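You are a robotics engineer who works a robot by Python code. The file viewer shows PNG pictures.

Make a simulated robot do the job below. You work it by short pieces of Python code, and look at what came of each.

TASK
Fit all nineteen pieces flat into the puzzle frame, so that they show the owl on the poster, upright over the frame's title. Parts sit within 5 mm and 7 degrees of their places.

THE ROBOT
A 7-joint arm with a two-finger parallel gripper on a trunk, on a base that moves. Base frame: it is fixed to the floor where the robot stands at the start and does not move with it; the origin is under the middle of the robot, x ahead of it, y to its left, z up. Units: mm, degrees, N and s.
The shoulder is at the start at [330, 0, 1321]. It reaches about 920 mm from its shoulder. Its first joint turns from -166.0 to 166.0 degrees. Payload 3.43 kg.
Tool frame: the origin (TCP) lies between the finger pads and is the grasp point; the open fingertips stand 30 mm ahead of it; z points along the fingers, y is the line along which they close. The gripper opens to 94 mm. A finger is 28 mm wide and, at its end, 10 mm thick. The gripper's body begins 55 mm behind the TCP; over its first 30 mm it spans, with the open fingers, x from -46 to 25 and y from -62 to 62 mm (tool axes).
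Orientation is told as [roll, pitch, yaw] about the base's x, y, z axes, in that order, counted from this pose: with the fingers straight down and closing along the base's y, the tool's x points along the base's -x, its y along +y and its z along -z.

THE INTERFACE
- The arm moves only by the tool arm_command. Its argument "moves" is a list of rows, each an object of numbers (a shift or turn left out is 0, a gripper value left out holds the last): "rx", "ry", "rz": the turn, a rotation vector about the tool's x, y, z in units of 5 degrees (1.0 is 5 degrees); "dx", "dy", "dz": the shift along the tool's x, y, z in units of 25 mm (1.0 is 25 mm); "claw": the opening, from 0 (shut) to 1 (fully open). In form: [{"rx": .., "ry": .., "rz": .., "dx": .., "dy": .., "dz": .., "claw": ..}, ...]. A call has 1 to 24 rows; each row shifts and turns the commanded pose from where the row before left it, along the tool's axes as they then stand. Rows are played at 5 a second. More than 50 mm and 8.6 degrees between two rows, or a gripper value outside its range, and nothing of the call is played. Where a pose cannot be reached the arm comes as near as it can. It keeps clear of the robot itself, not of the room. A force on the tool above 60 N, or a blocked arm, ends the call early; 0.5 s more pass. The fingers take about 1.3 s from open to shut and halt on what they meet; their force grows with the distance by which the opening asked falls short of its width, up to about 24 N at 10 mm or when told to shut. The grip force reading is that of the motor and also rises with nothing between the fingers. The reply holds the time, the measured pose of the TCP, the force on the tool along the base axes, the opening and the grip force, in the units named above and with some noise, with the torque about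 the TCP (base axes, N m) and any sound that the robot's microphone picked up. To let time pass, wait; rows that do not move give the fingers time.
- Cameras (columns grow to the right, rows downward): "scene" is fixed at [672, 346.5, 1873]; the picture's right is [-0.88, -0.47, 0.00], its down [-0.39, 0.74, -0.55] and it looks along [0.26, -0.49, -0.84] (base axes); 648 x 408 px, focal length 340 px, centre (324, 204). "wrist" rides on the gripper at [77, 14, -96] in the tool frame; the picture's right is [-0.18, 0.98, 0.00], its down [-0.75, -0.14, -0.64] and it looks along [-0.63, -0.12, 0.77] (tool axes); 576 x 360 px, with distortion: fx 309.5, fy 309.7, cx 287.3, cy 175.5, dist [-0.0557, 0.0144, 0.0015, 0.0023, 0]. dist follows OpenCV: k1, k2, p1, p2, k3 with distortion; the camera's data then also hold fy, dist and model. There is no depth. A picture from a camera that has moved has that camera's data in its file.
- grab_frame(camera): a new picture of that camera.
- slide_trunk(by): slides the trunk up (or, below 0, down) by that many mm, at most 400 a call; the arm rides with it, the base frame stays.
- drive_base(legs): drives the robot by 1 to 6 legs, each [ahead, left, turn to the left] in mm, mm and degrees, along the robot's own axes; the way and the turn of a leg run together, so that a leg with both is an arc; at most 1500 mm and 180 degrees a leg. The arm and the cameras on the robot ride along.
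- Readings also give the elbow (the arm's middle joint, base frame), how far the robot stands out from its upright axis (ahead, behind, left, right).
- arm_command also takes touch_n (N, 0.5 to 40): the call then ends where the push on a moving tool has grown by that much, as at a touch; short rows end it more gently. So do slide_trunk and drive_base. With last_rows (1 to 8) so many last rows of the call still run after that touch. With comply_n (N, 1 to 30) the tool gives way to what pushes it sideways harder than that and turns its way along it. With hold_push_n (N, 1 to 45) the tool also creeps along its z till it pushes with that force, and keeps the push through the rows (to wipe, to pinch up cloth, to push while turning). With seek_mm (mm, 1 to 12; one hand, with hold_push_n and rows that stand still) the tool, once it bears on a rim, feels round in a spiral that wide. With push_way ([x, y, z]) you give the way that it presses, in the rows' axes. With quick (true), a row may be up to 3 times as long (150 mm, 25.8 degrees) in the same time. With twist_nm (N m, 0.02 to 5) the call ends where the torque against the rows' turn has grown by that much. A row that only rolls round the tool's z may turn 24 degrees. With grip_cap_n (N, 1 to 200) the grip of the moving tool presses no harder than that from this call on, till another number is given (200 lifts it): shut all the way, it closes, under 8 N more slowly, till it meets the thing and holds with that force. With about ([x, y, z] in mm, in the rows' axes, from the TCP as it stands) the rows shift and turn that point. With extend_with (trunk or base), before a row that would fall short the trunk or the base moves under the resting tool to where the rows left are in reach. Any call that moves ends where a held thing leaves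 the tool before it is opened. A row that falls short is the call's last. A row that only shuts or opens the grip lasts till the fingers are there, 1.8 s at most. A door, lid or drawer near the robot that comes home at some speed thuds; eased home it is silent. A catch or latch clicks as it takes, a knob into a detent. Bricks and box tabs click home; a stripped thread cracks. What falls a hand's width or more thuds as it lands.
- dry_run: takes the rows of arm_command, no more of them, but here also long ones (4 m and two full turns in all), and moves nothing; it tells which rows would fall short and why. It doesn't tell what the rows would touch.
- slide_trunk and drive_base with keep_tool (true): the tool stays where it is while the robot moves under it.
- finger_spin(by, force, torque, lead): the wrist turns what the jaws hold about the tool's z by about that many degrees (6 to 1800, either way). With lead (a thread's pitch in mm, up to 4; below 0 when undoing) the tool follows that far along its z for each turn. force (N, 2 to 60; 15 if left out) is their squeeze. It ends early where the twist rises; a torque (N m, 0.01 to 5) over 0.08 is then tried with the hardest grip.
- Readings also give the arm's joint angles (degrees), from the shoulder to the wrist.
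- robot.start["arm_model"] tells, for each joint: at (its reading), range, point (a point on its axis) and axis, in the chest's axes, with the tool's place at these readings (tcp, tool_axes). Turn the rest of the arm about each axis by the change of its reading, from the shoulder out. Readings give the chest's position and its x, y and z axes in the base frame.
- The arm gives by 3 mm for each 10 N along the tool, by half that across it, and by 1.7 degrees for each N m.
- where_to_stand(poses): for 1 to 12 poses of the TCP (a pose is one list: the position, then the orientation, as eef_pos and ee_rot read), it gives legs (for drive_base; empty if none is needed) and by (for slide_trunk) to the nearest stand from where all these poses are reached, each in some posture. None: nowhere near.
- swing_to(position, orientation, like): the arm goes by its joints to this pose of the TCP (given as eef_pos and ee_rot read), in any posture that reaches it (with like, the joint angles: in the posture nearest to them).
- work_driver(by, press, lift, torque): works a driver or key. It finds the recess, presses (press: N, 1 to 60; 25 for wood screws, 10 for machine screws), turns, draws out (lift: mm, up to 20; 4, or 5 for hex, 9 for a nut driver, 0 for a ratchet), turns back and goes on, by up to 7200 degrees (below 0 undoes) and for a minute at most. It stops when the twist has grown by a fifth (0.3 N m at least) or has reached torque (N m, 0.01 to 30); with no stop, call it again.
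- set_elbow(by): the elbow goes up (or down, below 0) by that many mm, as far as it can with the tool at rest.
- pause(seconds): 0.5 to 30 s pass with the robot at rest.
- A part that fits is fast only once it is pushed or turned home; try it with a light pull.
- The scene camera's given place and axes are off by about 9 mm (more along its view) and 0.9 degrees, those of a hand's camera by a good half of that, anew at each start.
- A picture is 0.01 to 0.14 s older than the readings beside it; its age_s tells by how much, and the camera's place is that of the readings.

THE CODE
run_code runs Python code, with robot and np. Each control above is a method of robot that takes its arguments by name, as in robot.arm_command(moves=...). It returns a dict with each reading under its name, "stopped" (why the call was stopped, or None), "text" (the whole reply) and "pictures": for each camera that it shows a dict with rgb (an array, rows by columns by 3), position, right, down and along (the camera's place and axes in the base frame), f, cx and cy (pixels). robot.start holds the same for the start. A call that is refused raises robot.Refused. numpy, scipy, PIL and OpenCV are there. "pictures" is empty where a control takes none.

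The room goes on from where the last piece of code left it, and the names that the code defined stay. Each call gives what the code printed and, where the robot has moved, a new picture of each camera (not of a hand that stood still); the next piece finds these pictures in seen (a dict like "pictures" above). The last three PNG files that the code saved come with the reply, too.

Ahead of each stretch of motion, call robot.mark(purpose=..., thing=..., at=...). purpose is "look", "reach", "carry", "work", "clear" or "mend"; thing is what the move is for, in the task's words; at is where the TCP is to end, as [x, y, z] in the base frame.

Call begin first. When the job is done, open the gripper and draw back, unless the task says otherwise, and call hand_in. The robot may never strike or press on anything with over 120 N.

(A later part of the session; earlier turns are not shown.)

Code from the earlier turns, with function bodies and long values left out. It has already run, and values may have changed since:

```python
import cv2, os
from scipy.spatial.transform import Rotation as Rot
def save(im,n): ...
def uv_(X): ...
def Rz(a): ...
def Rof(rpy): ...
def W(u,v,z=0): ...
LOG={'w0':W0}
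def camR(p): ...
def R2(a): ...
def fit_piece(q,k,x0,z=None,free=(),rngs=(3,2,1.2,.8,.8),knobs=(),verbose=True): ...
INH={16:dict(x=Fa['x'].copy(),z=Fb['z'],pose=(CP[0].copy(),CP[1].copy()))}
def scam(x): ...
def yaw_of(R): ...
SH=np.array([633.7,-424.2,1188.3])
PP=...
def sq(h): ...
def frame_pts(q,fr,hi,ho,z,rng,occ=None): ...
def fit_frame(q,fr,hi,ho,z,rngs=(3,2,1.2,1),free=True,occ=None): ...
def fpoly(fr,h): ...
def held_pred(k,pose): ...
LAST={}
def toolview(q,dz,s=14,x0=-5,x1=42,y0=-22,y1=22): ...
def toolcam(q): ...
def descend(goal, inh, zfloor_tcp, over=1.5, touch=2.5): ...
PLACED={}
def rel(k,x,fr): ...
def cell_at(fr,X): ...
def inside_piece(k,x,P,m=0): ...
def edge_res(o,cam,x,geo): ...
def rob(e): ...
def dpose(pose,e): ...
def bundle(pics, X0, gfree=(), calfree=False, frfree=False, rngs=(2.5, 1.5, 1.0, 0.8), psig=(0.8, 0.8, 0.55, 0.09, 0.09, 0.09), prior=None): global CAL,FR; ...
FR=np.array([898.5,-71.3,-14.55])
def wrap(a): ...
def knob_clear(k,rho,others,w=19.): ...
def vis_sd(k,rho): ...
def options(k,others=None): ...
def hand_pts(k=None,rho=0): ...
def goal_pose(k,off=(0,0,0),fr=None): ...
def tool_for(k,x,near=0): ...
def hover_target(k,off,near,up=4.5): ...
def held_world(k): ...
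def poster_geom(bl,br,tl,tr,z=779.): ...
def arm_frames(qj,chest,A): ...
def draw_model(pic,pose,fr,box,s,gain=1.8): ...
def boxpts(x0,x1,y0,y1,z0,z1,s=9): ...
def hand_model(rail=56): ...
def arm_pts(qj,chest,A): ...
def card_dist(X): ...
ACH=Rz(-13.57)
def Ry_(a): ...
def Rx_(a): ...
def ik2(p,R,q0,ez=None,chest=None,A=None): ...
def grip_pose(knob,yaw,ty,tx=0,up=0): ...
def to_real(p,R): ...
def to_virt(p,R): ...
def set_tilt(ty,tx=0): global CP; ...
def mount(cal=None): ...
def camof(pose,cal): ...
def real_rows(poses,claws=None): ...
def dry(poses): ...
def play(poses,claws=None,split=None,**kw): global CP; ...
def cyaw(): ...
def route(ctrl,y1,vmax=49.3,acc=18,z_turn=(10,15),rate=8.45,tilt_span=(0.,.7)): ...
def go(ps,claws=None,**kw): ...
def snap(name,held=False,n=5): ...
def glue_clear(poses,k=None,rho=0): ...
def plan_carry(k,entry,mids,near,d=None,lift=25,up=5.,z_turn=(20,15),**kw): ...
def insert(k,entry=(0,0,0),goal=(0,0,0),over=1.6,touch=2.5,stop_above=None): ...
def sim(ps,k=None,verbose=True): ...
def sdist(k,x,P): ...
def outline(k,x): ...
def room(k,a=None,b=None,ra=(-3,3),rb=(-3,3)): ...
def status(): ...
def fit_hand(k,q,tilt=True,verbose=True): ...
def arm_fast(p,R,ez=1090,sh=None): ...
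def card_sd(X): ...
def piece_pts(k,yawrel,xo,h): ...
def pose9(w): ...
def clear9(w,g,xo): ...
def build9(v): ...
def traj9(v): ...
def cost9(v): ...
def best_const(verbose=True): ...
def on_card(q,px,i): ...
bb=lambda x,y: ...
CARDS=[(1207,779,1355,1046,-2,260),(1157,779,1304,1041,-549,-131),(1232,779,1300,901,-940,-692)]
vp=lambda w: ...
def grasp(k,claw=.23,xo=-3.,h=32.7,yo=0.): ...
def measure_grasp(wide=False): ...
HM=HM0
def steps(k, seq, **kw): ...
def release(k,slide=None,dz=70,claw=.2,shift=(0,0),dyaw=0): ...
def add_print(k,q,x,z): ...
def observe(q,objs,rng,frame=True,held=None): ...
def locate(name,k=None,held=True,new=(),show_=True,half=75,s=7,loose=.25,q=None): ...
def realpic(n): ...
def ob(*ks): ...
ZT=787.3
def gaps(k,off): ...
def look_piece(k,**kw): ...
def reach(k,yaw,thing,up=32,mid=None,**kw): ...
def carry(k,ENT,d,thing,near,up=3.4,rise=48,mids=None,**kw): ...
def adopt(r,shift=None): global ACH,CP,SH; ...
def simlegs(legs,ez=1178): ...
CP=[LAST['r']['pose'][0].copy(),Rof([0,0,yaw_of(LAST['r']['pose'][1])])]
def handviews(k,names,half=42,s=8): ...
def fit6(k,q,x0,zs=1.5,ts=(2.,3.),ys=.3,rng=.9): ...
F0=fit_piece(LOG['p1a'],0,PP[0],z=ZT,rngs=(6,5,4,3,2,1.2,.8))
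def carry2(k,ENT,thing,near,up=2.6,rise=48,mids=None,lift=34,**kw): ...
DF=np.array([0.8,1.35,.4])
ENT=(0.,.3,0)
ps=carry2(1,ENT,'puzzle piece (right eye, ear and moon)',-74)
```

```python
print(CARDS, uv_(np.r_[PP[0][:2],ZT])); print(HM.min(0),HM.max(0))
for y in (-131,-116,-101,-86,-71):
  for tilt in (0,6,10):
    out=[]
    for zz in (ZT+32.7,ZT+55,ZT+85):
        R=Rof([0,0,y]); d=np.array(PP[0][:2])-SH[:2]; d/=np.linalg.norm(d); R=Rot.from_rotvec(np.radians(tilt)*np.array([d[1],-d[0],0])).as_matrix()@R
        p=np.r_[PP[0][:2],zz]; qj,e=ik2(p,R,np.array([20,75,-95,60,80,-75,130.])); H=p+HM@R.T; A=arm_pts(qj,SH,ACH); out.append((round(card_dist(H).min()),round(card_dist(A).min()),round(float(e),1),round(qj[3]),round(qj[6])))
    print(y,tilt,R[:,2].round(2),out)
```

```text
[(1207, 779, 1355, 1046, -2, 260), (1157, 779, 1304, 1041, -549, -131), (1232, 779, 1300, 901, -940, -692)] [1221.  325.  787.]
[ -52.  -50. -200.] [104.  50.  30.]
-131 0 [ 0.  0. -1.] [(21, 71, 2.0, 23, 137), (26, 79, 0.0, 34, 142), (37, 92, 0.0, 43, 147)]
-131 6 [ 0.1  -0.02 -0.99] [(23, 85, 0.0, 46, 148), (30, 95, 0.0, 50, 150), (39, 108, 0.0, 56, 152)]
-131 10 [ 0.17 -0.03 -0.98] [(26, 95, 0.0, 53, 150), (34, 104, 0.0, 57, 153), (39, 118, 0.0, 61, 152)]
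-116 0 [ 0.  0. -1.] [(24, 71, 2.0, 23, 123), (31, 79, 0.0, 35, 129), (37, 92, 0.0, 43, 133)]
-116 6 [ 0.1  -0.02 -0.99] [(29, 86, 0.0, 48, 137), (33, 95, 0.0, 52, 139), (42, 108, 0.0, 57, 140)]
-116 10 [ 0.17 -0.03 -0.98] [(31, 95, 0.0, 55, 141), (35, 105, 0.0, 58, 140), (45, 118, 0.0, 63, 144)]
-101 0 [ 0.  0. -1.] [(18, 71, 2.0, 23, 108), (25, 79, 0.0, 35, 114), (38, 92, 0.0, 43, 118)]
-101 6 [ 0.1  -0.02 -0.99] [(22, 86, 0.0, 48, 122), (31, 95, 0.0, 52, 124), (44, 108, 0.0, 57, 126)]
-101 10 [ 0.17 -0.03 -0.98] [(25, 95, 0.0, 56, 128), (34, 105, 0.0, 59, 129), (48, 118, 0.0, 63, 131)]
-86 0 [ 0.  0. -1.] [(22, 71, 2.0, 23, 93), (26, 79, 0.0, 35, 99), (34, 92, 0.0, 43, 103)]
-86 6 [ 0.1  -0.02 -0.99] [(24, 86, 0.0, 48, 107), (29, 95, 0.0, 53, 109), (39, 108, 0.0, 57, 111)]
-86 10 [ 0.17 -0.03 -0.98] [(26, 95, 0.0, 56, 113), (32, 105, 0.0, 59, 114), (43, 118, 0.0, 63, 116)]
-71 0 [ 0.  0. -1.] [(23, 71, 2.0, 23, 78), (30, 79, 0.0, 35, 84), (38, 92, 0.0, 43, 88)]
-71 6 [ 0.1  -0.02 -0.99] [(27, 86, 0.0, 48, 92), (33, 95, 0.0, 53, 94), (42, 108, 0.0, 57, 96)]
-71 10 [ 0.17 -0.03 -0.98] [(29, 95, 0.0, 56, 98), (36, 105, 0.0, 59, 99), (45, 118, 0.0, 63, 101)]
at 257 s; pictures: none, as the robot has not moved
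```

```python
ims=[]
for n in ('p2a','p2b','p1b'):
    q=LOG[n]; im=q['rgb'].astype(np.uint8).copy(); im=cv2.resize(np.clip(im*1.4,0,255).astype(np.uint8),None,fx=2,fy=2,interpolation=cv2.INTER_CUBIC)
    Rc=camR(q); K=np.array([[309.5,0,287.3],[0,309.7,175.5],[0,0,1]]); dist=np.array([-0.0557,0.0144,0.0015,0.0023,0])
    u0,z0,u1,z1,v0,v1=CARDS[0]
    P=[W(u0+(u1-u0)*t,v1,z0+(z1-z0)*t) for t in np.linspace(0,.35,12)]+[W(u0,v,z0) for v in np.linspace(v1,v1-120,12)]
    X=(np.array(P)-q['position'])@Rc; px=cv2.projectPoints(X,np.zeros(3),np.zeros(3),K,dist)[0][:,0]
    for a in px: cv2.circle(im,(int(a[0]*2+.5),int(a[1]*2+.5)),2,(255,0,0),-1)
    ims.append(im[360:,752:])
save(cv2.resize(np.hstack(ims),None,fx=1.3,fy=1.3),'a.png')
# which hand points are nearest
for y in (-124,-116,-108):
    R=Rof([0,0,y]); p=np.r_[PP[0][:2],ZT+32.7]; H=p+HM@R.T; d=np.array([card_dist(h[None])[0] for h in H]); i=np.argsort(d)[:4]; print(y,[(HM[j].round().tolist(),round(d[j])) for j in i])
```

```text
-124 [([-25.0, 50.0, -55.0], 25), ([-25.0, 50.0, -62.0], 25), ([-25.0, 50.0, -70.0], 26), ([-25.0, 50.0, -78.0], 27)]
-116 [([-52.0, 25.0, -55.0], 24), ([-43.0, 25.0, -55.0], 27), ([-52.0, 25.0, -64.0], 28), ([-25.0, 50.0, -55.0], 30)]
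-108 [([-52.0, 25.0, -55.0], 19), ([-52.0, 25.0, -64.0], 23), ([-43.0, 25.0, -55.0], 26), ([-52.0, 17.0, -55.0], 26)]
at 257 s; pictures: a.png
```

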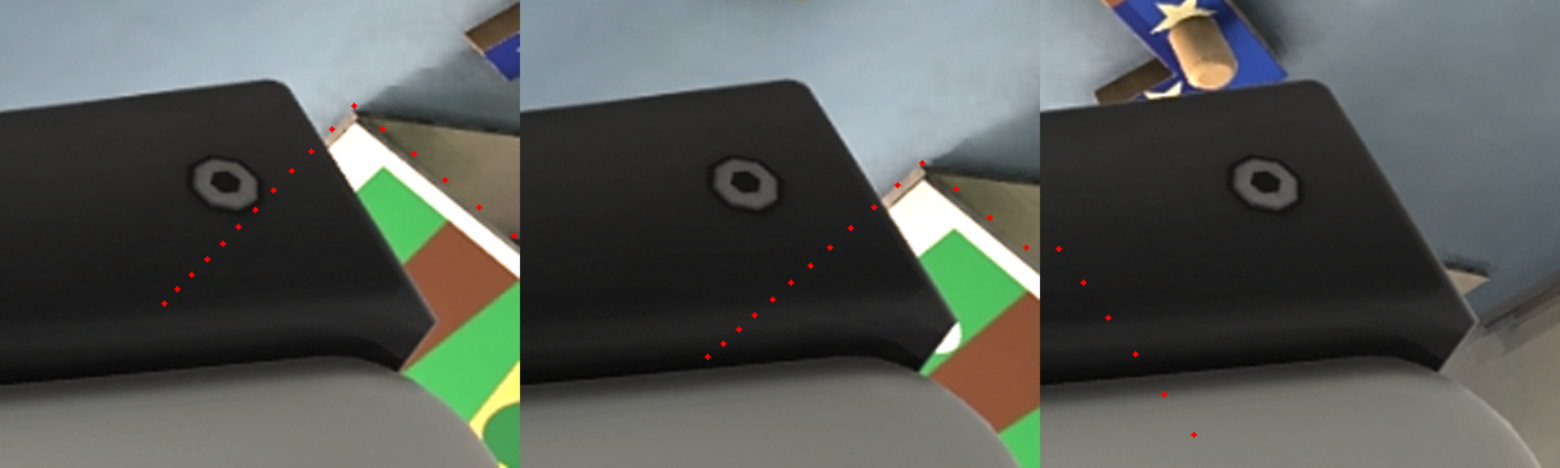

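```python
DF=np.array([0.2,2.2,.3]); yaw=-105
pre=np.r_[np.array(PP[0][:2])-R2(yaw)@[-3,0],ZT+55+80]-DF*[1,1,0]
ps=route([CP[0],W(1060,290,pre[2]),W(1160,328,pre[2]+2),pre],yaw,z_turn=(0,0)); dry(ps); o=sim(ps)
print(np.array([uv_(p) for p,R in ps]))
SHs=SH.copy(); SH=np.array(LAST['r']['chest position'])-[0,0,80]
qj=np.array([20,75,-95,60,80,-75,130.])
for zz in (ZT+55,ZT+32.7,ZT+70,ZT+110):
    R=Rof([0,0,yaw]); p=np.r_[pre[:2],zz]; qj,e=ik2(p,R,qj); print(zz,qj.round(),round(e,1),card_dist(p+HM@R.T).round(),card_dist(arm_pts(qj,SH,ACH)).round(),(arm_pts(qj,SH,ACH)[:,2].min()-779).round())
SH=SHs
```

```text
11 rows, max step 42.8 mm 2.48 deg: every row is in reach
hand-card  239  228  211  195  178  157  134  106   78   58   51
 arm-card  316  306  290  274  257  237  213  182  148  122  111
     glue  585  579  574  574  582  597  619  647  684  715  733
 hand low   82   87   93   99  105  110  114  115  115  114  113
  arm low  274  279  285  291  296  299  303  307  307  306  305
       ik    0    0    0    0    0    0    0    0    0    0    0
       q7  112  118  124  130  134  138  139  137  132  127  125
  elbow z 1164 1161 1159 1158 1159 1161 1164 1167 1171 1180 1182
[[ 956.  111.  891.]
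 [ 971.  136.  896.]
 [ 992.  173.  902.]
 [1014.  209.  908.]
 [1037.  244.  914.]
 [1065.  277.  919.]
 [1098.  303.  923.]
 [1138.  318.  924.]
 [1180.  324.  924.]
 [1210.  322.  923.]
 [1221.  320.  922.]]
842.3 [ 18.  79. -89.  50.  81. -84. 124.] 0.0 [ 25. 399. 961. 173.] [ 77. 406. 956. 168.] 226.0
820.0 [ 16.  77. -90.  47.  81. -82. 123.] 0.0 [ 15. 399. 960. 173.] [ 68. 404. 962. 168.] 203.0
857.3 [ 18.  79. -87.  52.  79. -86. 125.] 0.0 [ 32. 399. 961. 173.] [ 84. 407. 955. 167.] 234.0
897.3 [ 19.  81. -83.  54.  79. -90. 126.] 0.0 [ 44. 399. 963. 173.] [101. 411. 953. 167.] 248.0
at 257 s; pictures: scene, wrist
```

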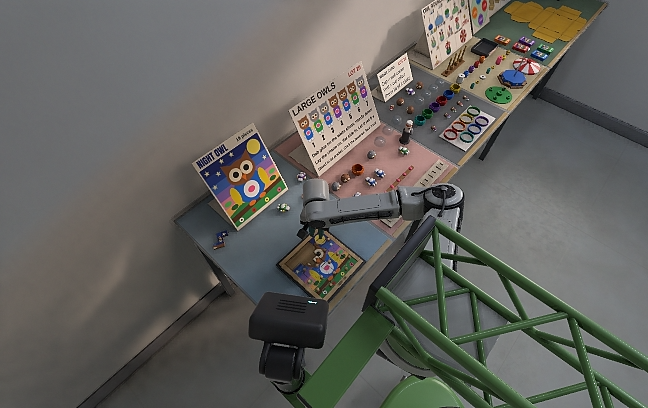

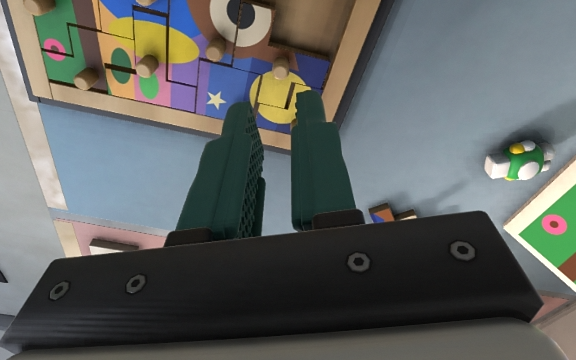

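```python
pre=np.r_[np.array(PP[0][:2])-R2(yaw)@[-1,0],ZT+55+80]-DF*[1,1,0]
ps=route([CP[0],W(1060,290,pre[2]),W(1160,329,pre[2]+2),pre],yaw,z_turn=(0,0))
robot.mark(purpose='reach',thing='puzzle piece (top left corner with two stars)',at=list(np.r_[PP[0][:2],ZT+32.7]))
r=go(ps,[.23]*len(ps)); q=snap('p0pre'); F0=fit_piece(q,0,PP[0],z=ZT,rngs=(5,4,3,2,1.2,.8)); print(r['chest position'])
dzt=-(r['pose'][0][2]-(ZT+55)); print(dzt, np.array(F0['x'][:2])-r['pose'][0][:2])
assert not r['stopped'] and np.linalg.norm(np.array(F0['x'][:2])-r['pose'][0][:2])<6
r2=robot.slide_trunk(by=float(round(dzt))); print(r2['text'][:400]); adopt(r2,np.array([0,0,round(dzt)])); look_piece(0)
```

```text
t 259.7 at [1262.6   20.   920.9] [  -0.22   -0.32 -104.96] meas-cmd [-0.4  2.9 -1.4] [-0.25  0.29  0.04] F [0.2, -1.4, 1.4] w 21.0 0.1 q [17.3, 79.4, -90.9, 51.1, 82.1, -82.9, 125.6] el [921.0, 4.0, 1175.0]
   >> joints allow a turn about the tool's z of: [50.0, -290.0]
piece 0 [1264.16   18.48 -131.94] z 787.3 gap 0.58 rms 0.15 n 55/74 sd [0.07 0.07 0.18]
[591.9, 158.2, 1242.3]
-78.5532567911041 [ 1.52579394 -1.52996573]
time: 261.2
eef_pos: [1262.9, 20.5, 841.6]
ee_rot: [-0.2, -0.4, -104.9]
contact_force: [0.3, 1.2, 0.9]
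torque: [0.01, 0.0, 0.04]
gripper_width: 21.0
gripper_force: 0.1
joint angles: [17.5, 79.8, -91.3, 51.5, 82.5, -82.9, 125.8]
elbow: [922.0, 1.0, 1093.8]
trunk travel left (down, up): [-358.0, 252.0]
robot x, y, heading: [266.7, 238.4, -13.9]
stands out: [1065.0, 450.0, 320.0, 336.0]
chest positio
pose [1262.6   19.6  841.9] [  -0.12   -0.4  -104.88] SH [ 590.9  157.9 1161.2] q [17.5, 79.8, -91.3, 51.5, 82.5, -82.9, 125.8] elbow [922.0, 1.0, 1093.8]
piece 0 [1263.69   19.18 -131.52] z 787.3 gap 0.58 rms 0.15 n 55/66 sd [0.07 0.06 0.16]
piece at [1263.64   19.15 -131.52] dz 0.18 offset [ 1.07 -0.47] above 54.8 rho 26.64
at 261 s; pictures: scene, wrist, a.png
```

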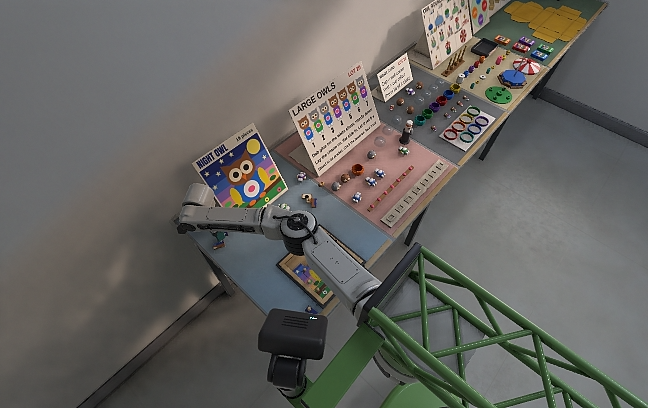

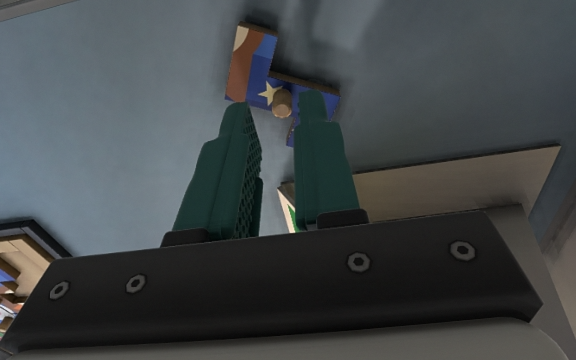

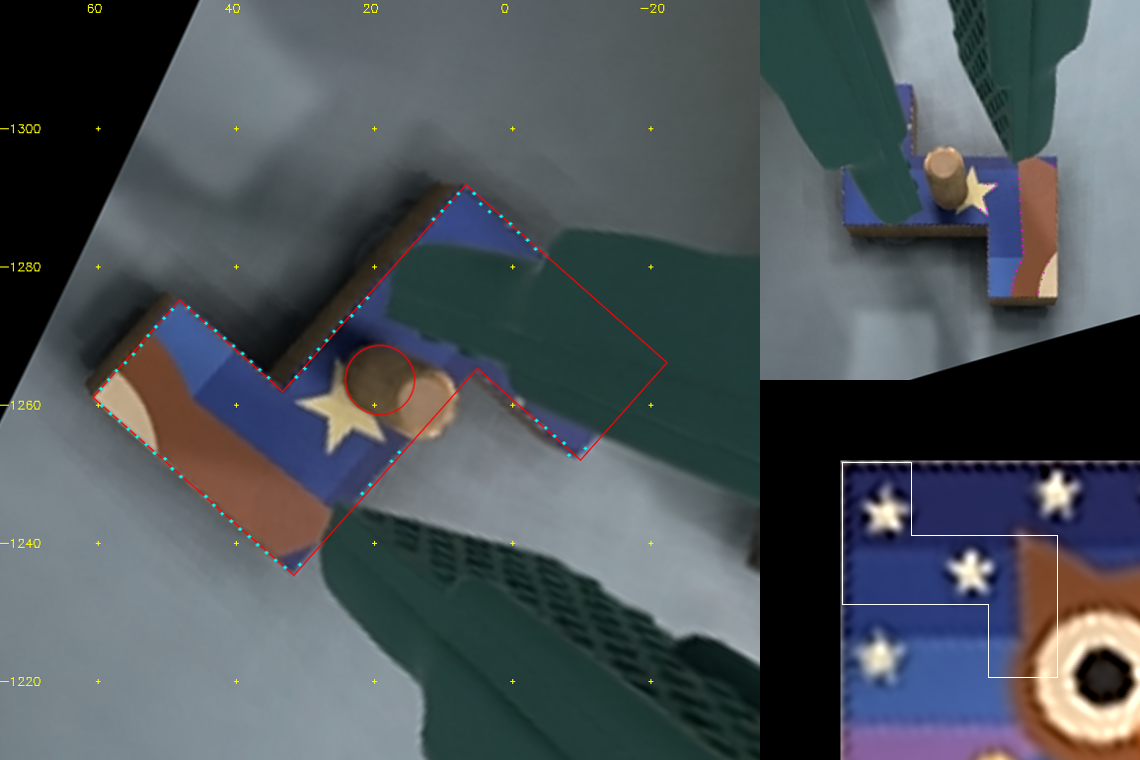

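```python
r=grasp(0,xo=-1); print(gaps(0,(.45,0,0)),gaps(0,(.45,-2,0)))
for a,b in((-1.2,-42),(-1.5,-43),(0.4,-22),(0,-22),(-1,-41.8),(-.3,-42)): print((a,b),gaps(0,(a,b,0)))
```

```text
t 263.7 at [1263.4   18.   819.9] [  -0.18   -0.42 -104.83] meas-cmd [-0.5  2.4 -1.3] [-0.36  0.28  0.17] F [-0.1, -1.0, -0.8] w 9.2 23.8 q [16.1, 77.9, -91.4, 47.9, 81.6, -81.2, 123.8] el [923.0, 12.0, 1081.0]
   >> mean force: [-0.15, 0.43, 0.06]
   >> joints allow a turn about the tool's z of: [50.0, -290.0]
piece 0 [ -1.09  -0.41 -27.1 ] z -32.7 gap 0.58 rms 0.15 n 45/51 sd [0.09 0.08 0.18]
in hand [ -1.09  -0.41 -27.1   32.67] expected yaw -26.64 heights [32.7  32.61 32.68]
{'wall': 0.432, 16: 19.848, 15: 0.265, 18: 20.267, 7: 40.103, 11: 40.803, 1: 42.149} {'wall': 0.432, 16: 19.848, 15: 0.271, 18: 18.271, 7: 40.092, 11: 38.808, 1: 40.149}
(-1.2, -42) {'wall': 2.082, 16: 29.88, 15: 2.683, 17: 39.262, 18: -0.717, 7: 38.55, 14: 40.334, 11: 0.81, 13: 39.603, 1: 0.147}
(-1.5, -43) {'wall': 2.382, 16: 30.497, 15: 3.683, 17: 38.291, 18: -1.012, 7: 38.366, 14: 40.046, 11: 0.51, 13: 38.603, 1: -0.85}
(0.4, -22) {'wall': 0.482, 16: 20.167, 15: 0.283, 18: 0.871, 7: 39.949, 14: 41.9, 11: 18.907, 1: 20.149}
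(0, -22) {'wall': 0.882, 16: 19.775, 15: -0.117, 18: 0.471, 7: 39.549, 14: 41.5, 11: 18.853, 1: 20.148}
(-1, -41.8) {'wall': 1.882, 16: 29.846, 15: 2.483, 17: 39.446, 18: -0.517, 7: 38.729, 14: 40.531, 11: 1.01, 13: 39.803, 1: 0.347}
(-0.3, -42) {'wall': 1.182, 16: 30.441, 15: 2.683, 17: 39.201, 18: 0.183, 7: 39.445, 14: 41.234, 11: 1.71, 13: 39.603, 1: 0.148}
at 264 s; pictures: scene, wrist, a.png
```

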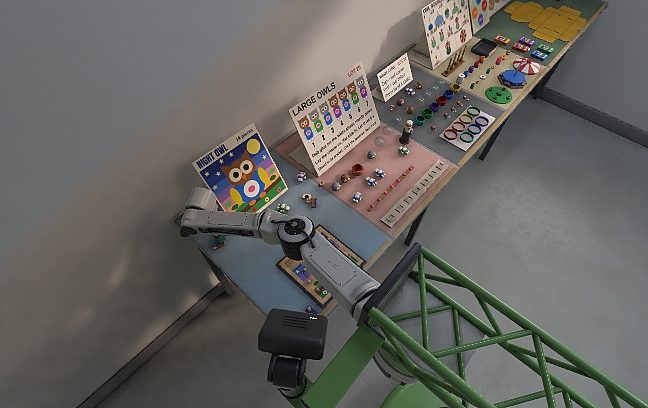

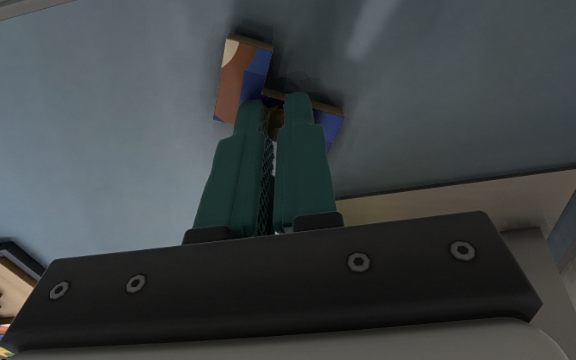

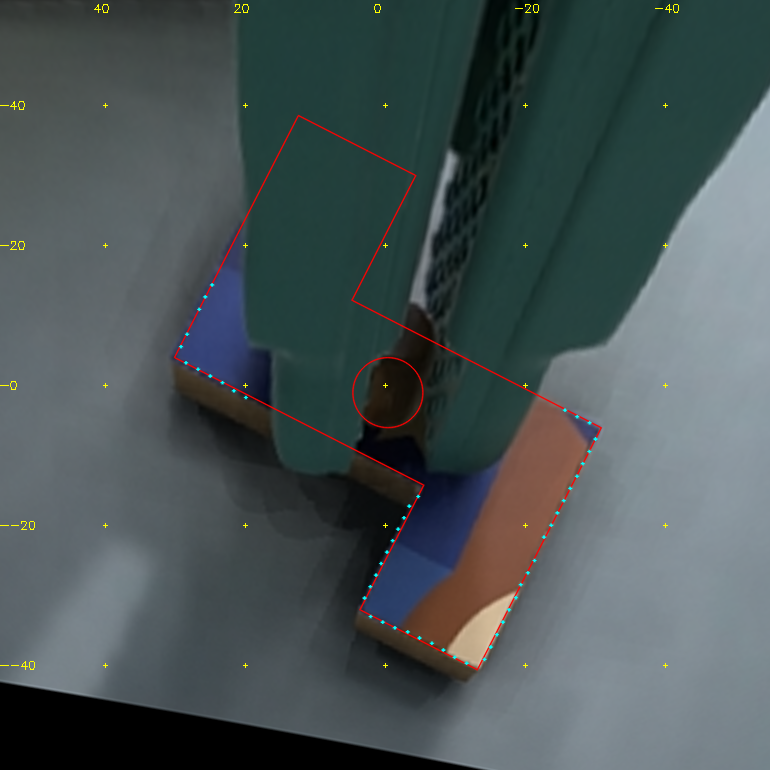

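```python
best=max((min(gaps(0,(a,b,t)).values()),a,b,t) for t in(1.5,2,2.5,3) for a in np.arange(-.4,.8,.15) for b in np.arange(-41.5,-38.5,.2)); print(best,gaps(0,best[1:]))
def carry2(k,ENT,thing,near,up=2.6,rise=48,mids=None,lift=34,z_turn=(15,18),**kw):
    hv,ty=hover_target(k,ENT,near,up); hv=hv-DF; m=(CP[0]+hv)/2; m[2]=hv[2]+rise; st=hv+[0,0,9]
    ps=route([CP[0],CP[0]+[0,0,lift]]+([m] if mids is None else list(mids))+[st+[0,0,32],st],ty,z_turn=z_turn,**kw); n=len(ps); Q_=ps[-1][1]
    ps+=[(hv+[0,0,a],Q_) for a in(5,2.6,1.2,.4,0)]; LAST['split']=n; LAST['hv']=hv
    dry(ps); o=sim(ps,k,verbose=False); print('min clearances',o.min(0)[:5].round(),'ik',o[:,5].max().round(1),'q7',o[-1,6].round(),'yaw',round(LAST['y1']),len(ps),n)
    robot.mark(purpose='carry',thing=thing,at=list(hv-[0,0,8+up])); return ps
DF=np.array([0.6,1.8,0.]); ENT=tuple(best[1:]); ps=carry2(0,ENT,'puzzle piece (top left corner with two stars)',12,mids=[W(1150,335,885),W(1050,250,890)],lift=40,z_turn=(30,18)); o=sim(ps,0); print(np.array([np.r_[uv_(p),round(yaw_of(R))] for p,R in ps]).T)
```

```text
(1.041, np.float64(0.20000000000000007), np.float64(-40.09999999999998), 2) {'wall': 1.07, 16: 28.913, 15: 1.111, 17: 41.384, 18: 1.066, 7: 40.252, 14: 42.11, 11: 3.251, 13: 40.55, 1: 1.041}
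24 rows, max step 21.4 mm 8.42 deg: every row is in reach
min clearances [ 20.  73. 548.  13. 216.] ik 0.0 q7 27.0 yaw 15 24 19
hand-card   20   23   31   45   59   70   81   91  103  115  129  143  158  175  192  210  225  231  230  229  229  229  228  228
 arm-card   73   86  106  127  146  161  175  188  200  213  227  241  255  268  282  294  305  305  299  297  296  296  295  295
     glue  722  711  688  668  648  630  614  599  586  575  566  559  554  550  548  549  552  554  555  555  555  555  555  555
 hand low   13   34   47   55   60   64   66   67   68   69   68   68   66   65   62   59   53   37   25   21   19   17   16   16
  arm low  216  237  244  246  248  250  251  253  254  256  258  259  261  262  264  262  256  240  228  224  221  220  219  219
       ik    0    0    0    0    0    0    0    0    0    0    0    0    0    0    0    0    0    0    0    0    0    0    0    0
       q7  124  127  127  123  119  113  107  100   92   84   76   68   60   51   42   33   28   27   27   27   27   27   27   27
  elbow z 1089 1097 1102 1104 1106 1107 1108 1110 1111 1113 1115 1117 1119 1121 1123 1125 1124 1114 1107 1105 1103 1102 1102 1102
[[1223. 1218. 1202. 1182. 1162. 1142. 1123. 1106. 1090. 1073. 1057. 1041. 1024. 1008.  992.  975.  960.  950.  950.  950.  950.  950.  950.  950.]
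 [ 321.  322.  325.  329.  327.  321.  310.  298.  284.  270.  256.  242.  229.  215.  201.  188.  175.  167.  167.  167.  167.  167.  167.  167.]
 [ 833.  854.  867.  874.  880.  883.  886.  887.  888.  888.  888.  887.  886.  884.  882.  879.  873.  856.  845.  841.  838.  837.  836.  836.]
 [-105. -105. -100.  -92.  -83.  -75.  -66.  -58.  -49.  -41.  -33.  -24.  -16.   -7.    1.   10.   15.   15.   15.   15.   15.   15.   15.   15.]]
at 264 s; pictures: scene, wrist
```

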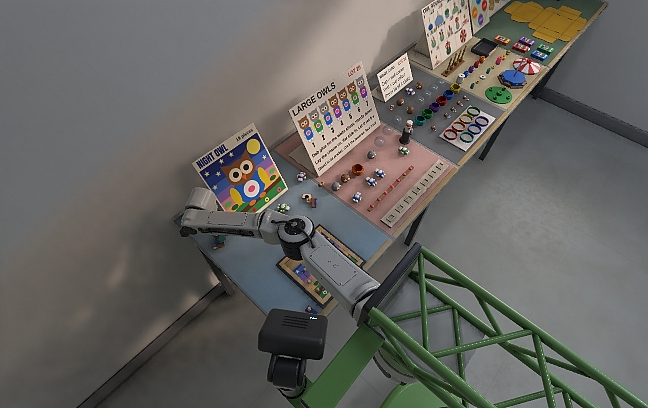

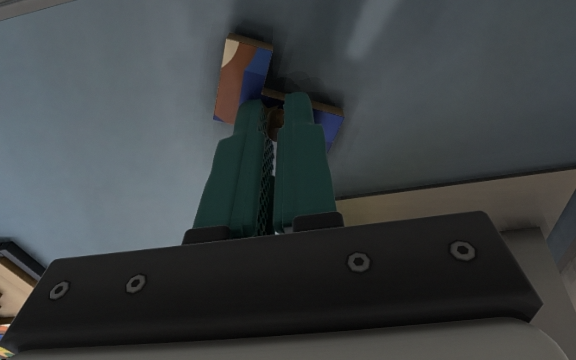

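```python
r=go(ps); locate('h0',0,half=80,s=6.5)
```

```text
t 268.6 at [961.2 -65.6 836.3] [-0.11  0.18 14.49] meas-cmd [-1.2  2.4  0.6] [-0.15  0.15 -0.1 ] F [-0.2, 0.0, 0.5] w 9.2 24.2 q [72.0, 83.4, -106.8, 125.3, 74.8, -80.5, 27.3] el [656.0, -207.0, 1105.0]
   >> joints allow a turn about the tool's z of: [160.0, -200.0]
located [961.89 -66.45 836.65] [-0.08  0.16 14.51] shift [ 0.66 -0.84  0.34] sd [0.09 0.1  0.06] vs cmd [-0.53  1.57  0.92] [-0.12  0.13 -0.07]
   piece 15 n 147 [ 0.87 -0.02 -0.42] was [ 0.89 -0.03 -0.18] sd [0.08 0.07 0.09]
   piece 18 n 36 [ 0.21  0.88 -0.19] was [ 0.38  0.71 -0.27] sd [0.14 0.13 0.22]
   piece 1 n 131 [-1.1  -1.6  -0.21] was [-1.2  -1.39 -0.08] sd [0.08 0.08 0.12]
   in hand now [ -1.1   -0.06 -26.6 ] 6dof [ -1.11  -0.05 -26.65  32.71   0.1    0.45] was [ -1.09  -0.41 -27.1   32.67]
   held piece vs slot [ -0.9  -40.69   1.93] top above placed tops 11.5
at 269 s; pictures: scene, wrist, a.png
```

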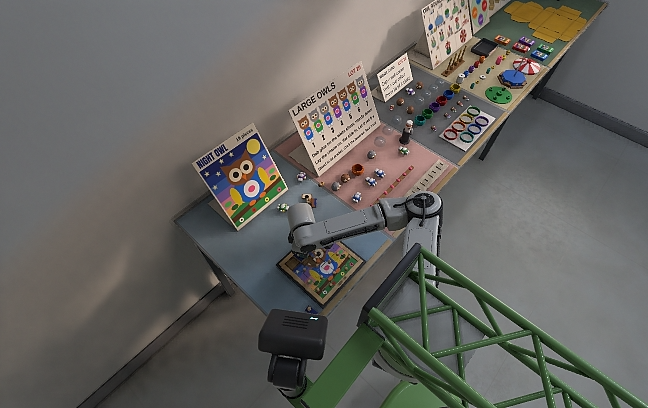

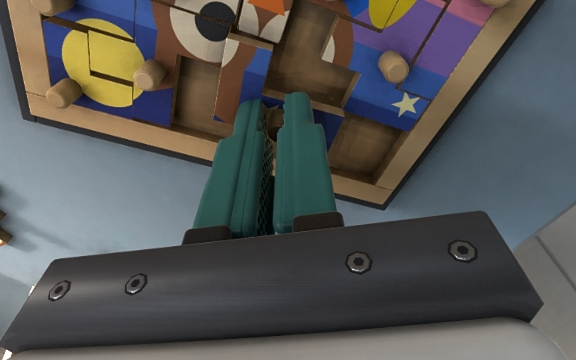

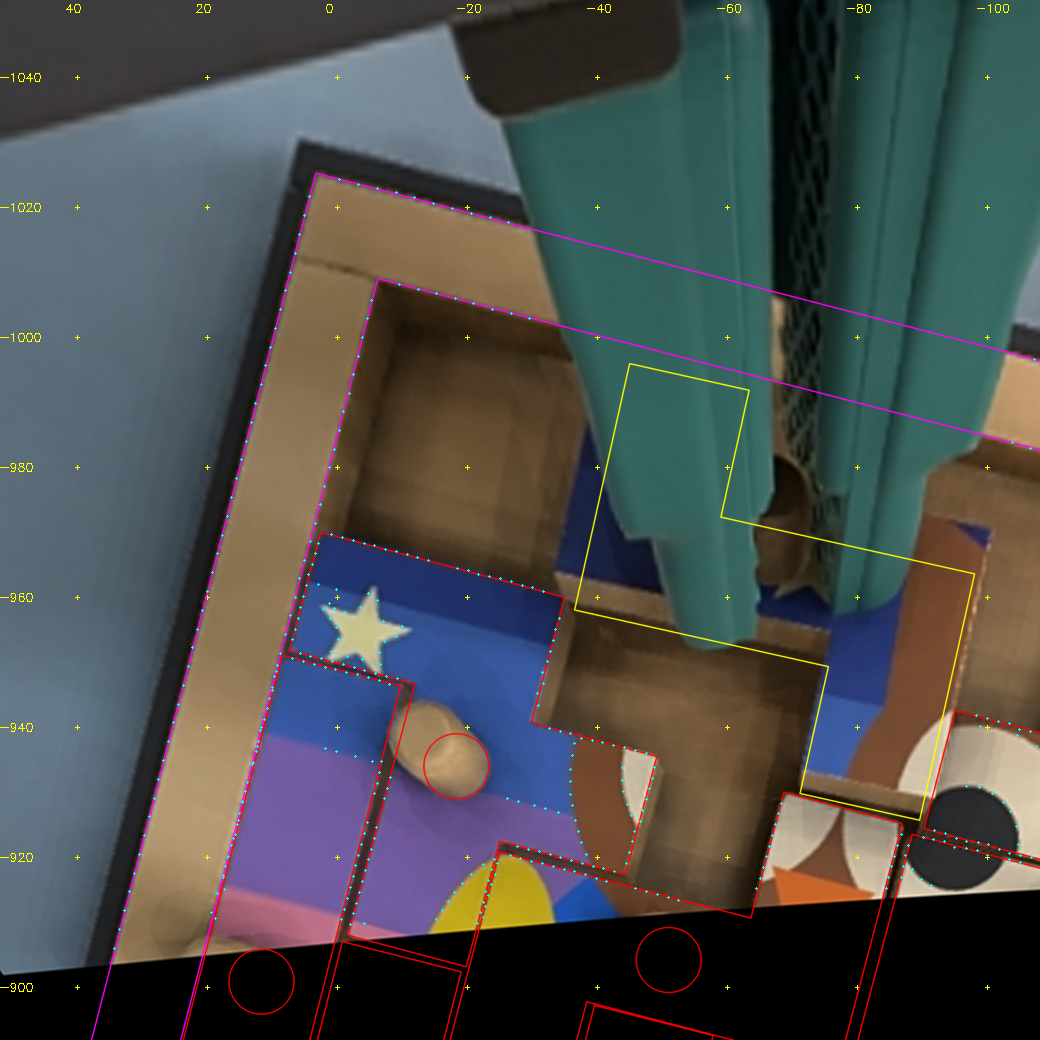

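```python
INH[0][:3]=[-1.1,-.1,-26.7]; print(rel(0,held_world(0),FR),gaps(0,(-.2,-40.1,2.3)))
r=steps(0,[(-.2,-40.1,2.3,10.6),(-.2,-40.1,2.3,9.4),(-.2,-40.1,2.3,8.0),(-.2,-40.1,2.3,6.6),(-.1,-40.1,2.0,4.6),(0,-40.3,1.2,2.8),(.1,-40.5,.5,1.7),(.1,-40.5,.3,1.4)],touch_n=3); locate('i0',0,half=80,s=6.5)
```

```text
[ -1.05494281 -40.42652949   2.32279369] {'wall': 1.531, 16: 28.722, 15: 1.029, 17: 41.559, 18: 0.88, 7: 39.926, 14: 41.773, 11: 2.917, 13: 40.491, 1: 1.04}
t 270.5 at [962.1 -65.1 825.2] [-0.02  0.2  12.56] meas-cmd [-1.4  3.4 -0.5] [-0.06  0.19 -0.01] F [-0.5, 0.0, -0.4] w 9.2 23.8 q [71.7, 82.2, -107.7, 124.4, 73.4, -80.3, 29.0] el [661.0, -204.0, 1097.0]
   >> joints allow a turn about the tool's z of: [160.0, -200.0]
located [963.06 -66.   825.85] [-0.05  0.21 12.63] shift [ 0.96 -0.94  0.67] sd [0.09 0.09 0.07] vs cmd [-0.39  2.48  0.21] [-0.09  0.19  0.07]
   in hand now [ -1.23  -0.05 -26.86] 6dof [ -1.24  -0.   -26.75  32.44  -0.01  -0.71] was [ -1.1   -0.1  -26.7   32.67]
   held piece vs slot [ -0.09 -39.66   0.44] top above placed tops 0.7
at 271 s; pictures: scene, wrist, a.png
```

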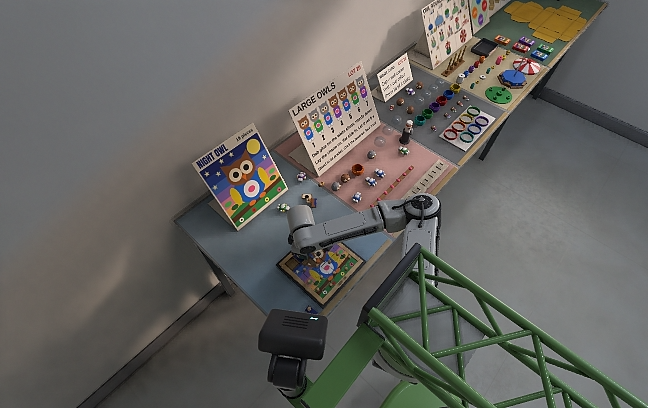

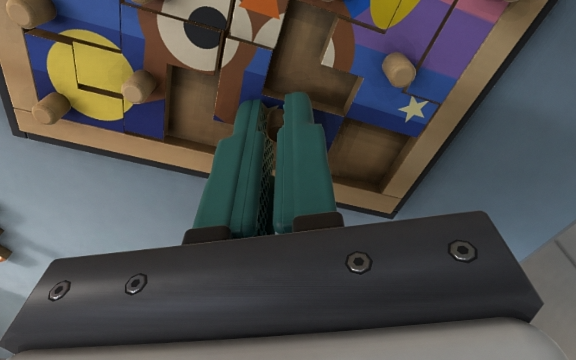

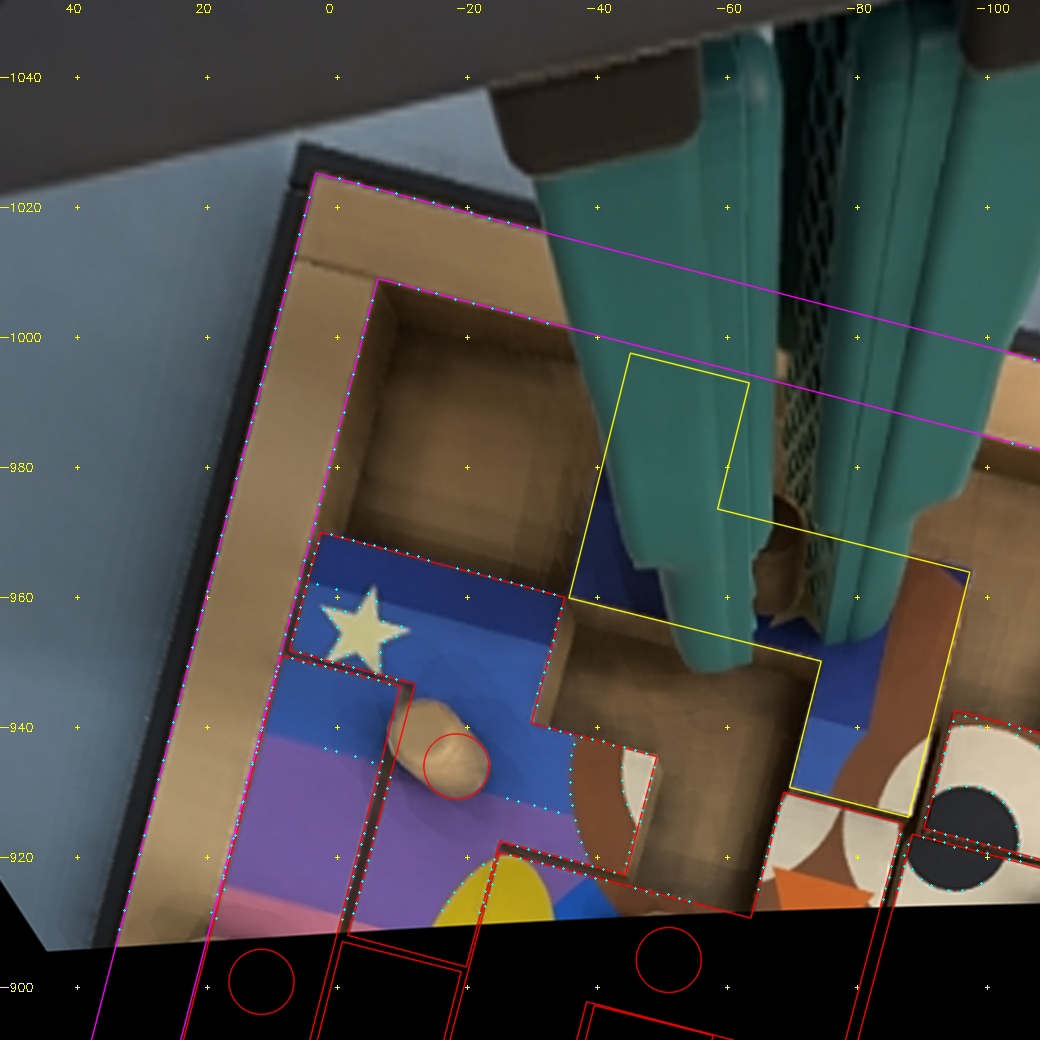

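```python
INH[0][:3]=[-1.15,-.05,-26.8]
r=steps(0,[(.6,-39.9,.1,1.1),(.95,-39.9,-.1,1.3),(.95,-39.3,-.1,1.3),(.9,-37.5,-.1,1.3),(.7,-34,0,1.3),(.55,-29.5,0,1.3),(.5,-25,0,1.3),(.5,-20.5,0,1.3),(.45,-16,0,1.3),(-.1,-12,0,1.3),(-.6,-8,0,1.3),(-.9,-4.5,0,1.2),(-1.1,-1.6,0,1.1),(-1.1,0,0,1),(-1.1,.5,0,.6),(-1.1,.5,0,-.2),(-1.1,.5,0,-.9)],touch_n=6); locate('d0',0,half=80,s=6.5,loose=.8)
```

```text
t 274.2 at [971.5 -27.1 825.5] [-0.02  0.09 12.26] meas-cmd [-0.9  2.4  1.4] [-0.04  0.08  0.04] F [-0.4, -0.7, 2.1] w 9.5 24.1 q [67.7, 81.1, -108.0, 126.0, 72.1, -81.2, 35.3] el [678.0, -195.0, 1094.0]
   >> joints allow a turn about the tool's z of: [150.0, -210.0]
located [972.64 -28.41 824.93] [ 0.02  0.14 12.17] shift [ 1.09 -1.36 -0.57] sd [0.17 0.1  0.16] vs cmd [0.15 1.04 0.87] [-0.01  0.14 -0.05]
   piece 16 n 42 [0.38 0.79 0.02] was [1.25 0.69 0.12] sd [0.21 0.34 0.54]
   piece 15 n 102 [-0.55  0.53  0.11] was [ 0.86 -0.02 -0.43] sd [0.13 0.08 0.11]
   piece 13 n 9 [-1.5  -0.56  0.15] was [-1.63 -0.95  0.18] sd [0.41 0.39 0.73]
   in hand now [ -1.4    0.1  -26.12] 6dof [ -1.22  -0.06 -26.41  32.62   0.05  -0.78] was [ -1.15  -0.05 -26.8   32.67]
   held piece vs slot [-0.29 -0.79 -0.12] top above placed tops -0.2
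at 274 s; pictures: scene, wrist, a.png
```

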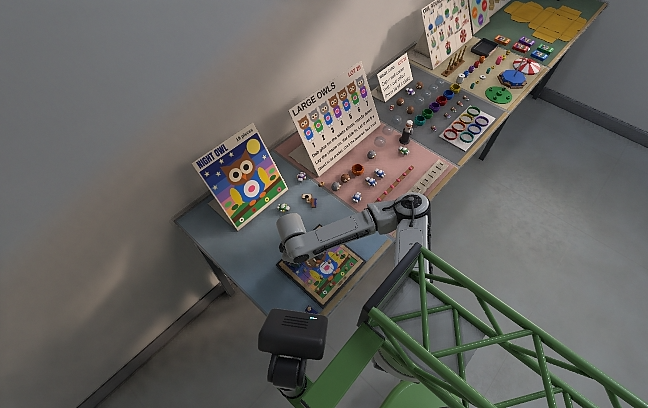

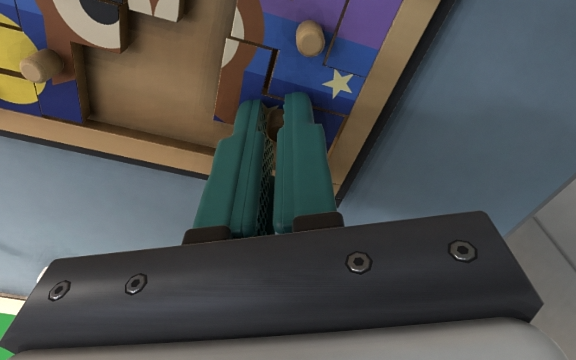

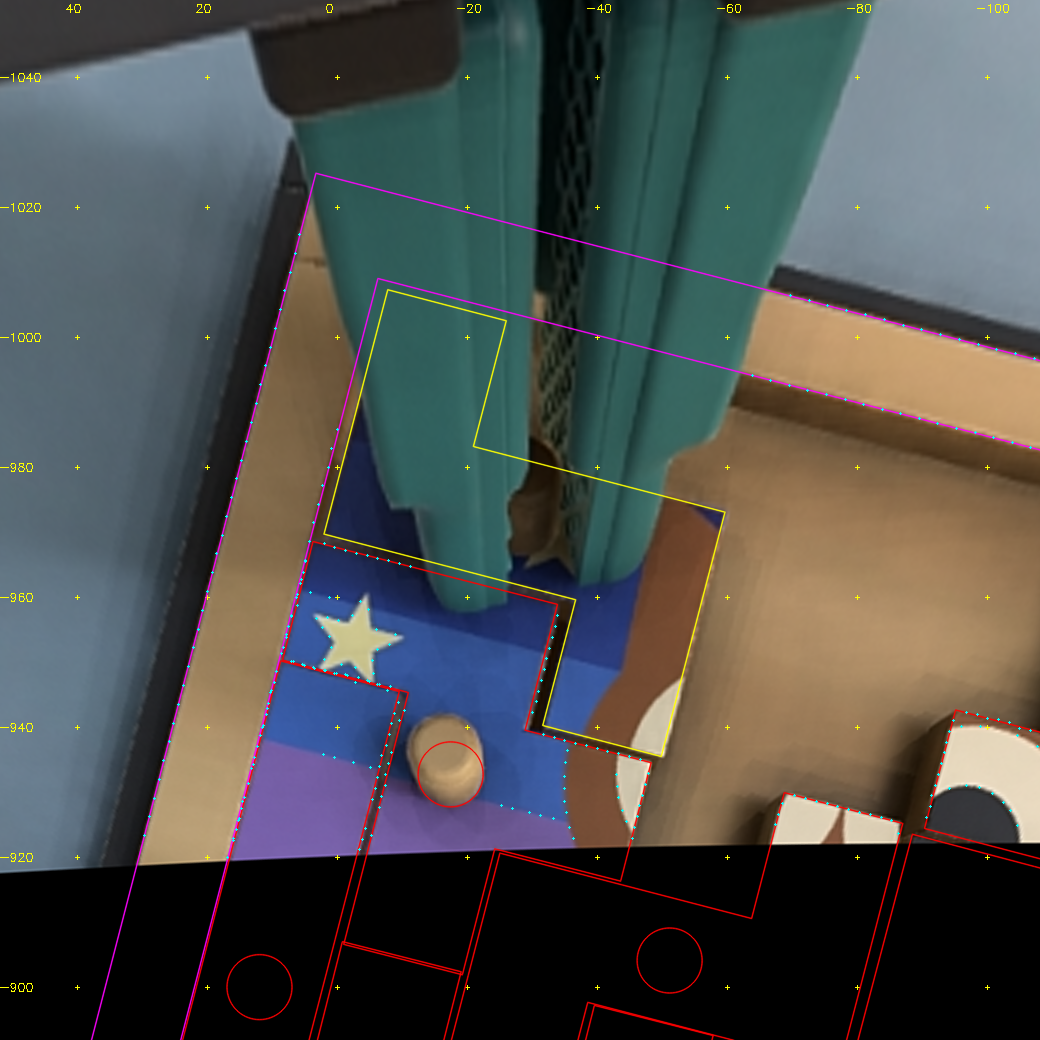

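```python
def release_trunk(k,slide=None,by=60,claw=.2):
    p=CP[0].copy(); Q_=CP[1]; ps=[]; cl=[]; x=held_world(k)
    if slide is not None:
        d=np.r_[R2(FR[2])@np.array(slide[:2]),0]; x=x+np.r_[d[:2],slide[2]]
        for a,h in((.4,.9),(.9,.9),(1,.6)): ps.append((p+d*a+[0,0,h],Rz(slide[2]*a)@Q_)); cl.append(0)
        ps.append(ps[-1]); cl.append(0); p,Q_=ps[-1]
    robot.mark(purpose='clear',thing='puzzle piece just placed',at=list(p+[0,0,by+3]))
    r=play(ps+[(p,Q_),(p+[0,0,3],Q_)],cl+[claw]*2); PLACED[k]=x
    r2=robot.slide_trunk(by=by); adopt(r2,np.array([0,0,float(by)])); return r2
INH[0][:3]=[-1.25,0,-26.4]
r=release_trunk(0,slide=(-.7,1.3,0),by=60); locate('v0',0,held=False,new=(0,),loose=.6,half=90,s=6); status()
```

```text
t 276.1 at [971.8 -26.  827.9] [-0.07  0.16 12.17] meas-cmd [-0.3  2.   0.3] [-0.11  0.14 -0.05] F [-0.9, 0.3, 0.8] w 19.2 0.0 q [67.7, 81.3, -107.6, 126.5, 72.5, -81.6, 35.7] el [684.0, -194.0, 1093.0]
   >> joints allow a turn about the tool's z of: [150.0, -210.0]
pose [972.3 -26.1 888.2] [-0.05  0.09 12.18] SH [ 591.9  158.7 1225.9] q [67.7, 80.8, -107.9, 126.2, 71.9, -81.6, 35.5] elbow [681.1, -197.2, 1150.9]
located [972.25 -26.7  888.19] [-0.07  0.13 12.14] shift [-0.03 -0.6  -0.06] sd [0.2  0.17 0.19] vs cmd [0.12 1.31 0.53] [-0.09  0.11 -0.08]
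   piece 16 n 29 [-0.12  0.93  0.04] was [0.38 0.79 0.02] sd [0.23 0.37 0.49]
   piece 15 n 84 [-1.14  0.51  0.1 ] was [-0.55  0.53  0.11] sd [0.13 0.14 0.29]
   piece 0 n 122 [-1.59  0.67  0.4 ] was [-1.1   0.51  0.28] sd [0.12 0.1  0.21]
{16: [-0.1, 0.9, 0.0], 15: [-1.1, 0.5, 0.1], 17: [0.8, -0.6, 0.0], 18: [0.2, 0.7, -0.0], 7: [1.1, 0.6, 0.3], 9: [1.5, 0.6, -0.0], 12: [-0.2, 0.9, -0.3], 6: [-0.2, 1.7, -0.5], 14: [-1.0, 1.2, -0.7], 3: [-0.6, 2.2, 0.1], 2: [-0.5, 1.8, 0.0], 8: [-1.8, -0.5, 0.4], 11: [-1.2, 0.1, -0.3], 13: [-1.5, -0.6, 0.1], 1: [-1.1, -1.7, -0.1], 0: [-1.6, 0.7, 0.4]}
at 277 s; pictures: scene, wrist, a.png
```

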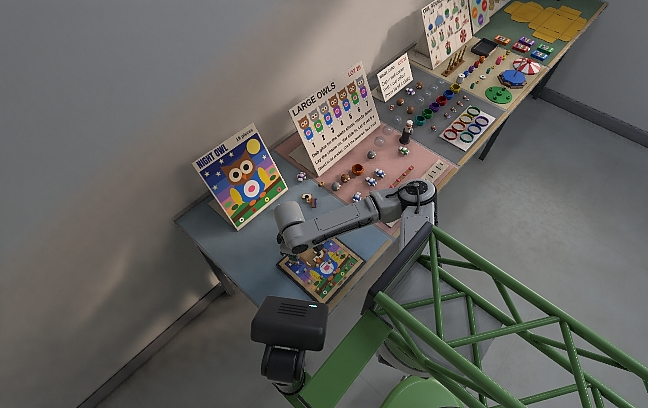

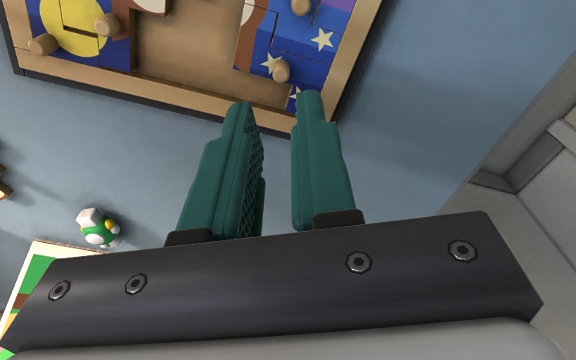

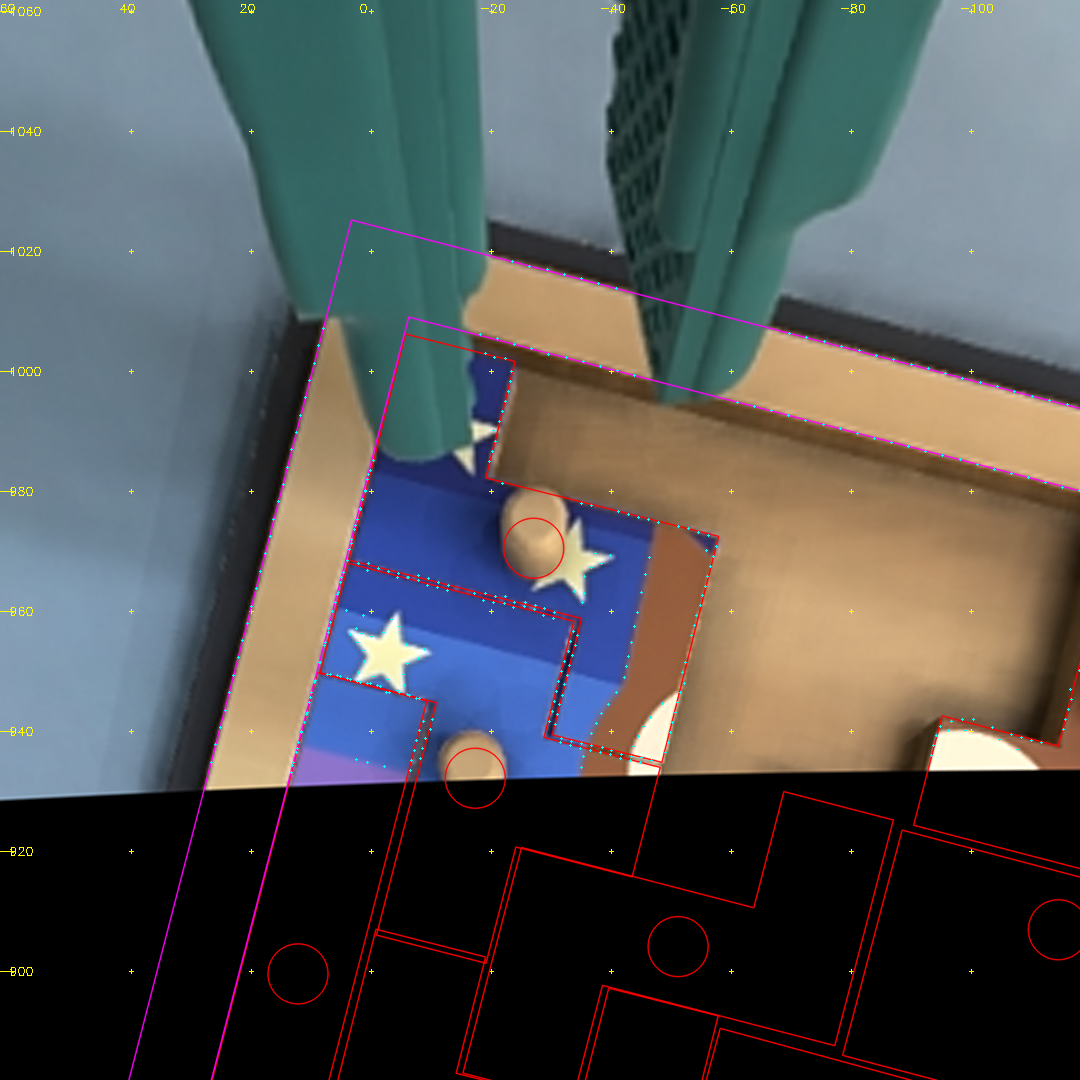

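```python
for j,a in((18,-.3),(7,-.3),(9,.5)):
    o_=rel(j,PLACED[j],FR); PLACED[j]=goal_pose(j,(min(a,o_[0]),o_[1],o_[2]))
DF=np.array([0.,2.6,.3]); ps=reach(10,-116,'puzzle piece (left eye and brow)'); o=sim(ps,verbose=False); assert o[:,0].min()>40 and o[:,1].min()>50 and o[:,4].min()>80
r=go(ps,[.23]*len(ps)); look_piece(10)
```

```text
18 rows, max step 17.2 mm 8.44 deg: every row is in reach
min clearances [ 87. 153. 458.  33. 225.] ik 0.0 q7 111.0
t 281.6 at [1062.6 -285.5  840.6] [  -0.13   -0.23 -116.01] meas-cmd [-2.2  1.7 -1.7] [-0.15  0.22 -0.01] F [0.8, 0.4, -0.2] w 20.9 0.0 q [55.6, 72.5, -92.3, 63.3, 75.1, -80.4, 111.6] el [750.0, -158.0, 1114.0]
   >> joints allow a turn about the tool's z of: [60.0, -280.0]
piece 10 [1063.22 -281.99 -153.01] z 787.3 gap 0.58 rms 0.12 n 81/86 sd [0.05 0.05 0.1 ]
piece at [1063.14 -282.09 -153.03] dz 0.27 offset [0.52 3.45] above 53.6 rho 37.02
at 282 s; pictures: scene, wrist, a.png
```

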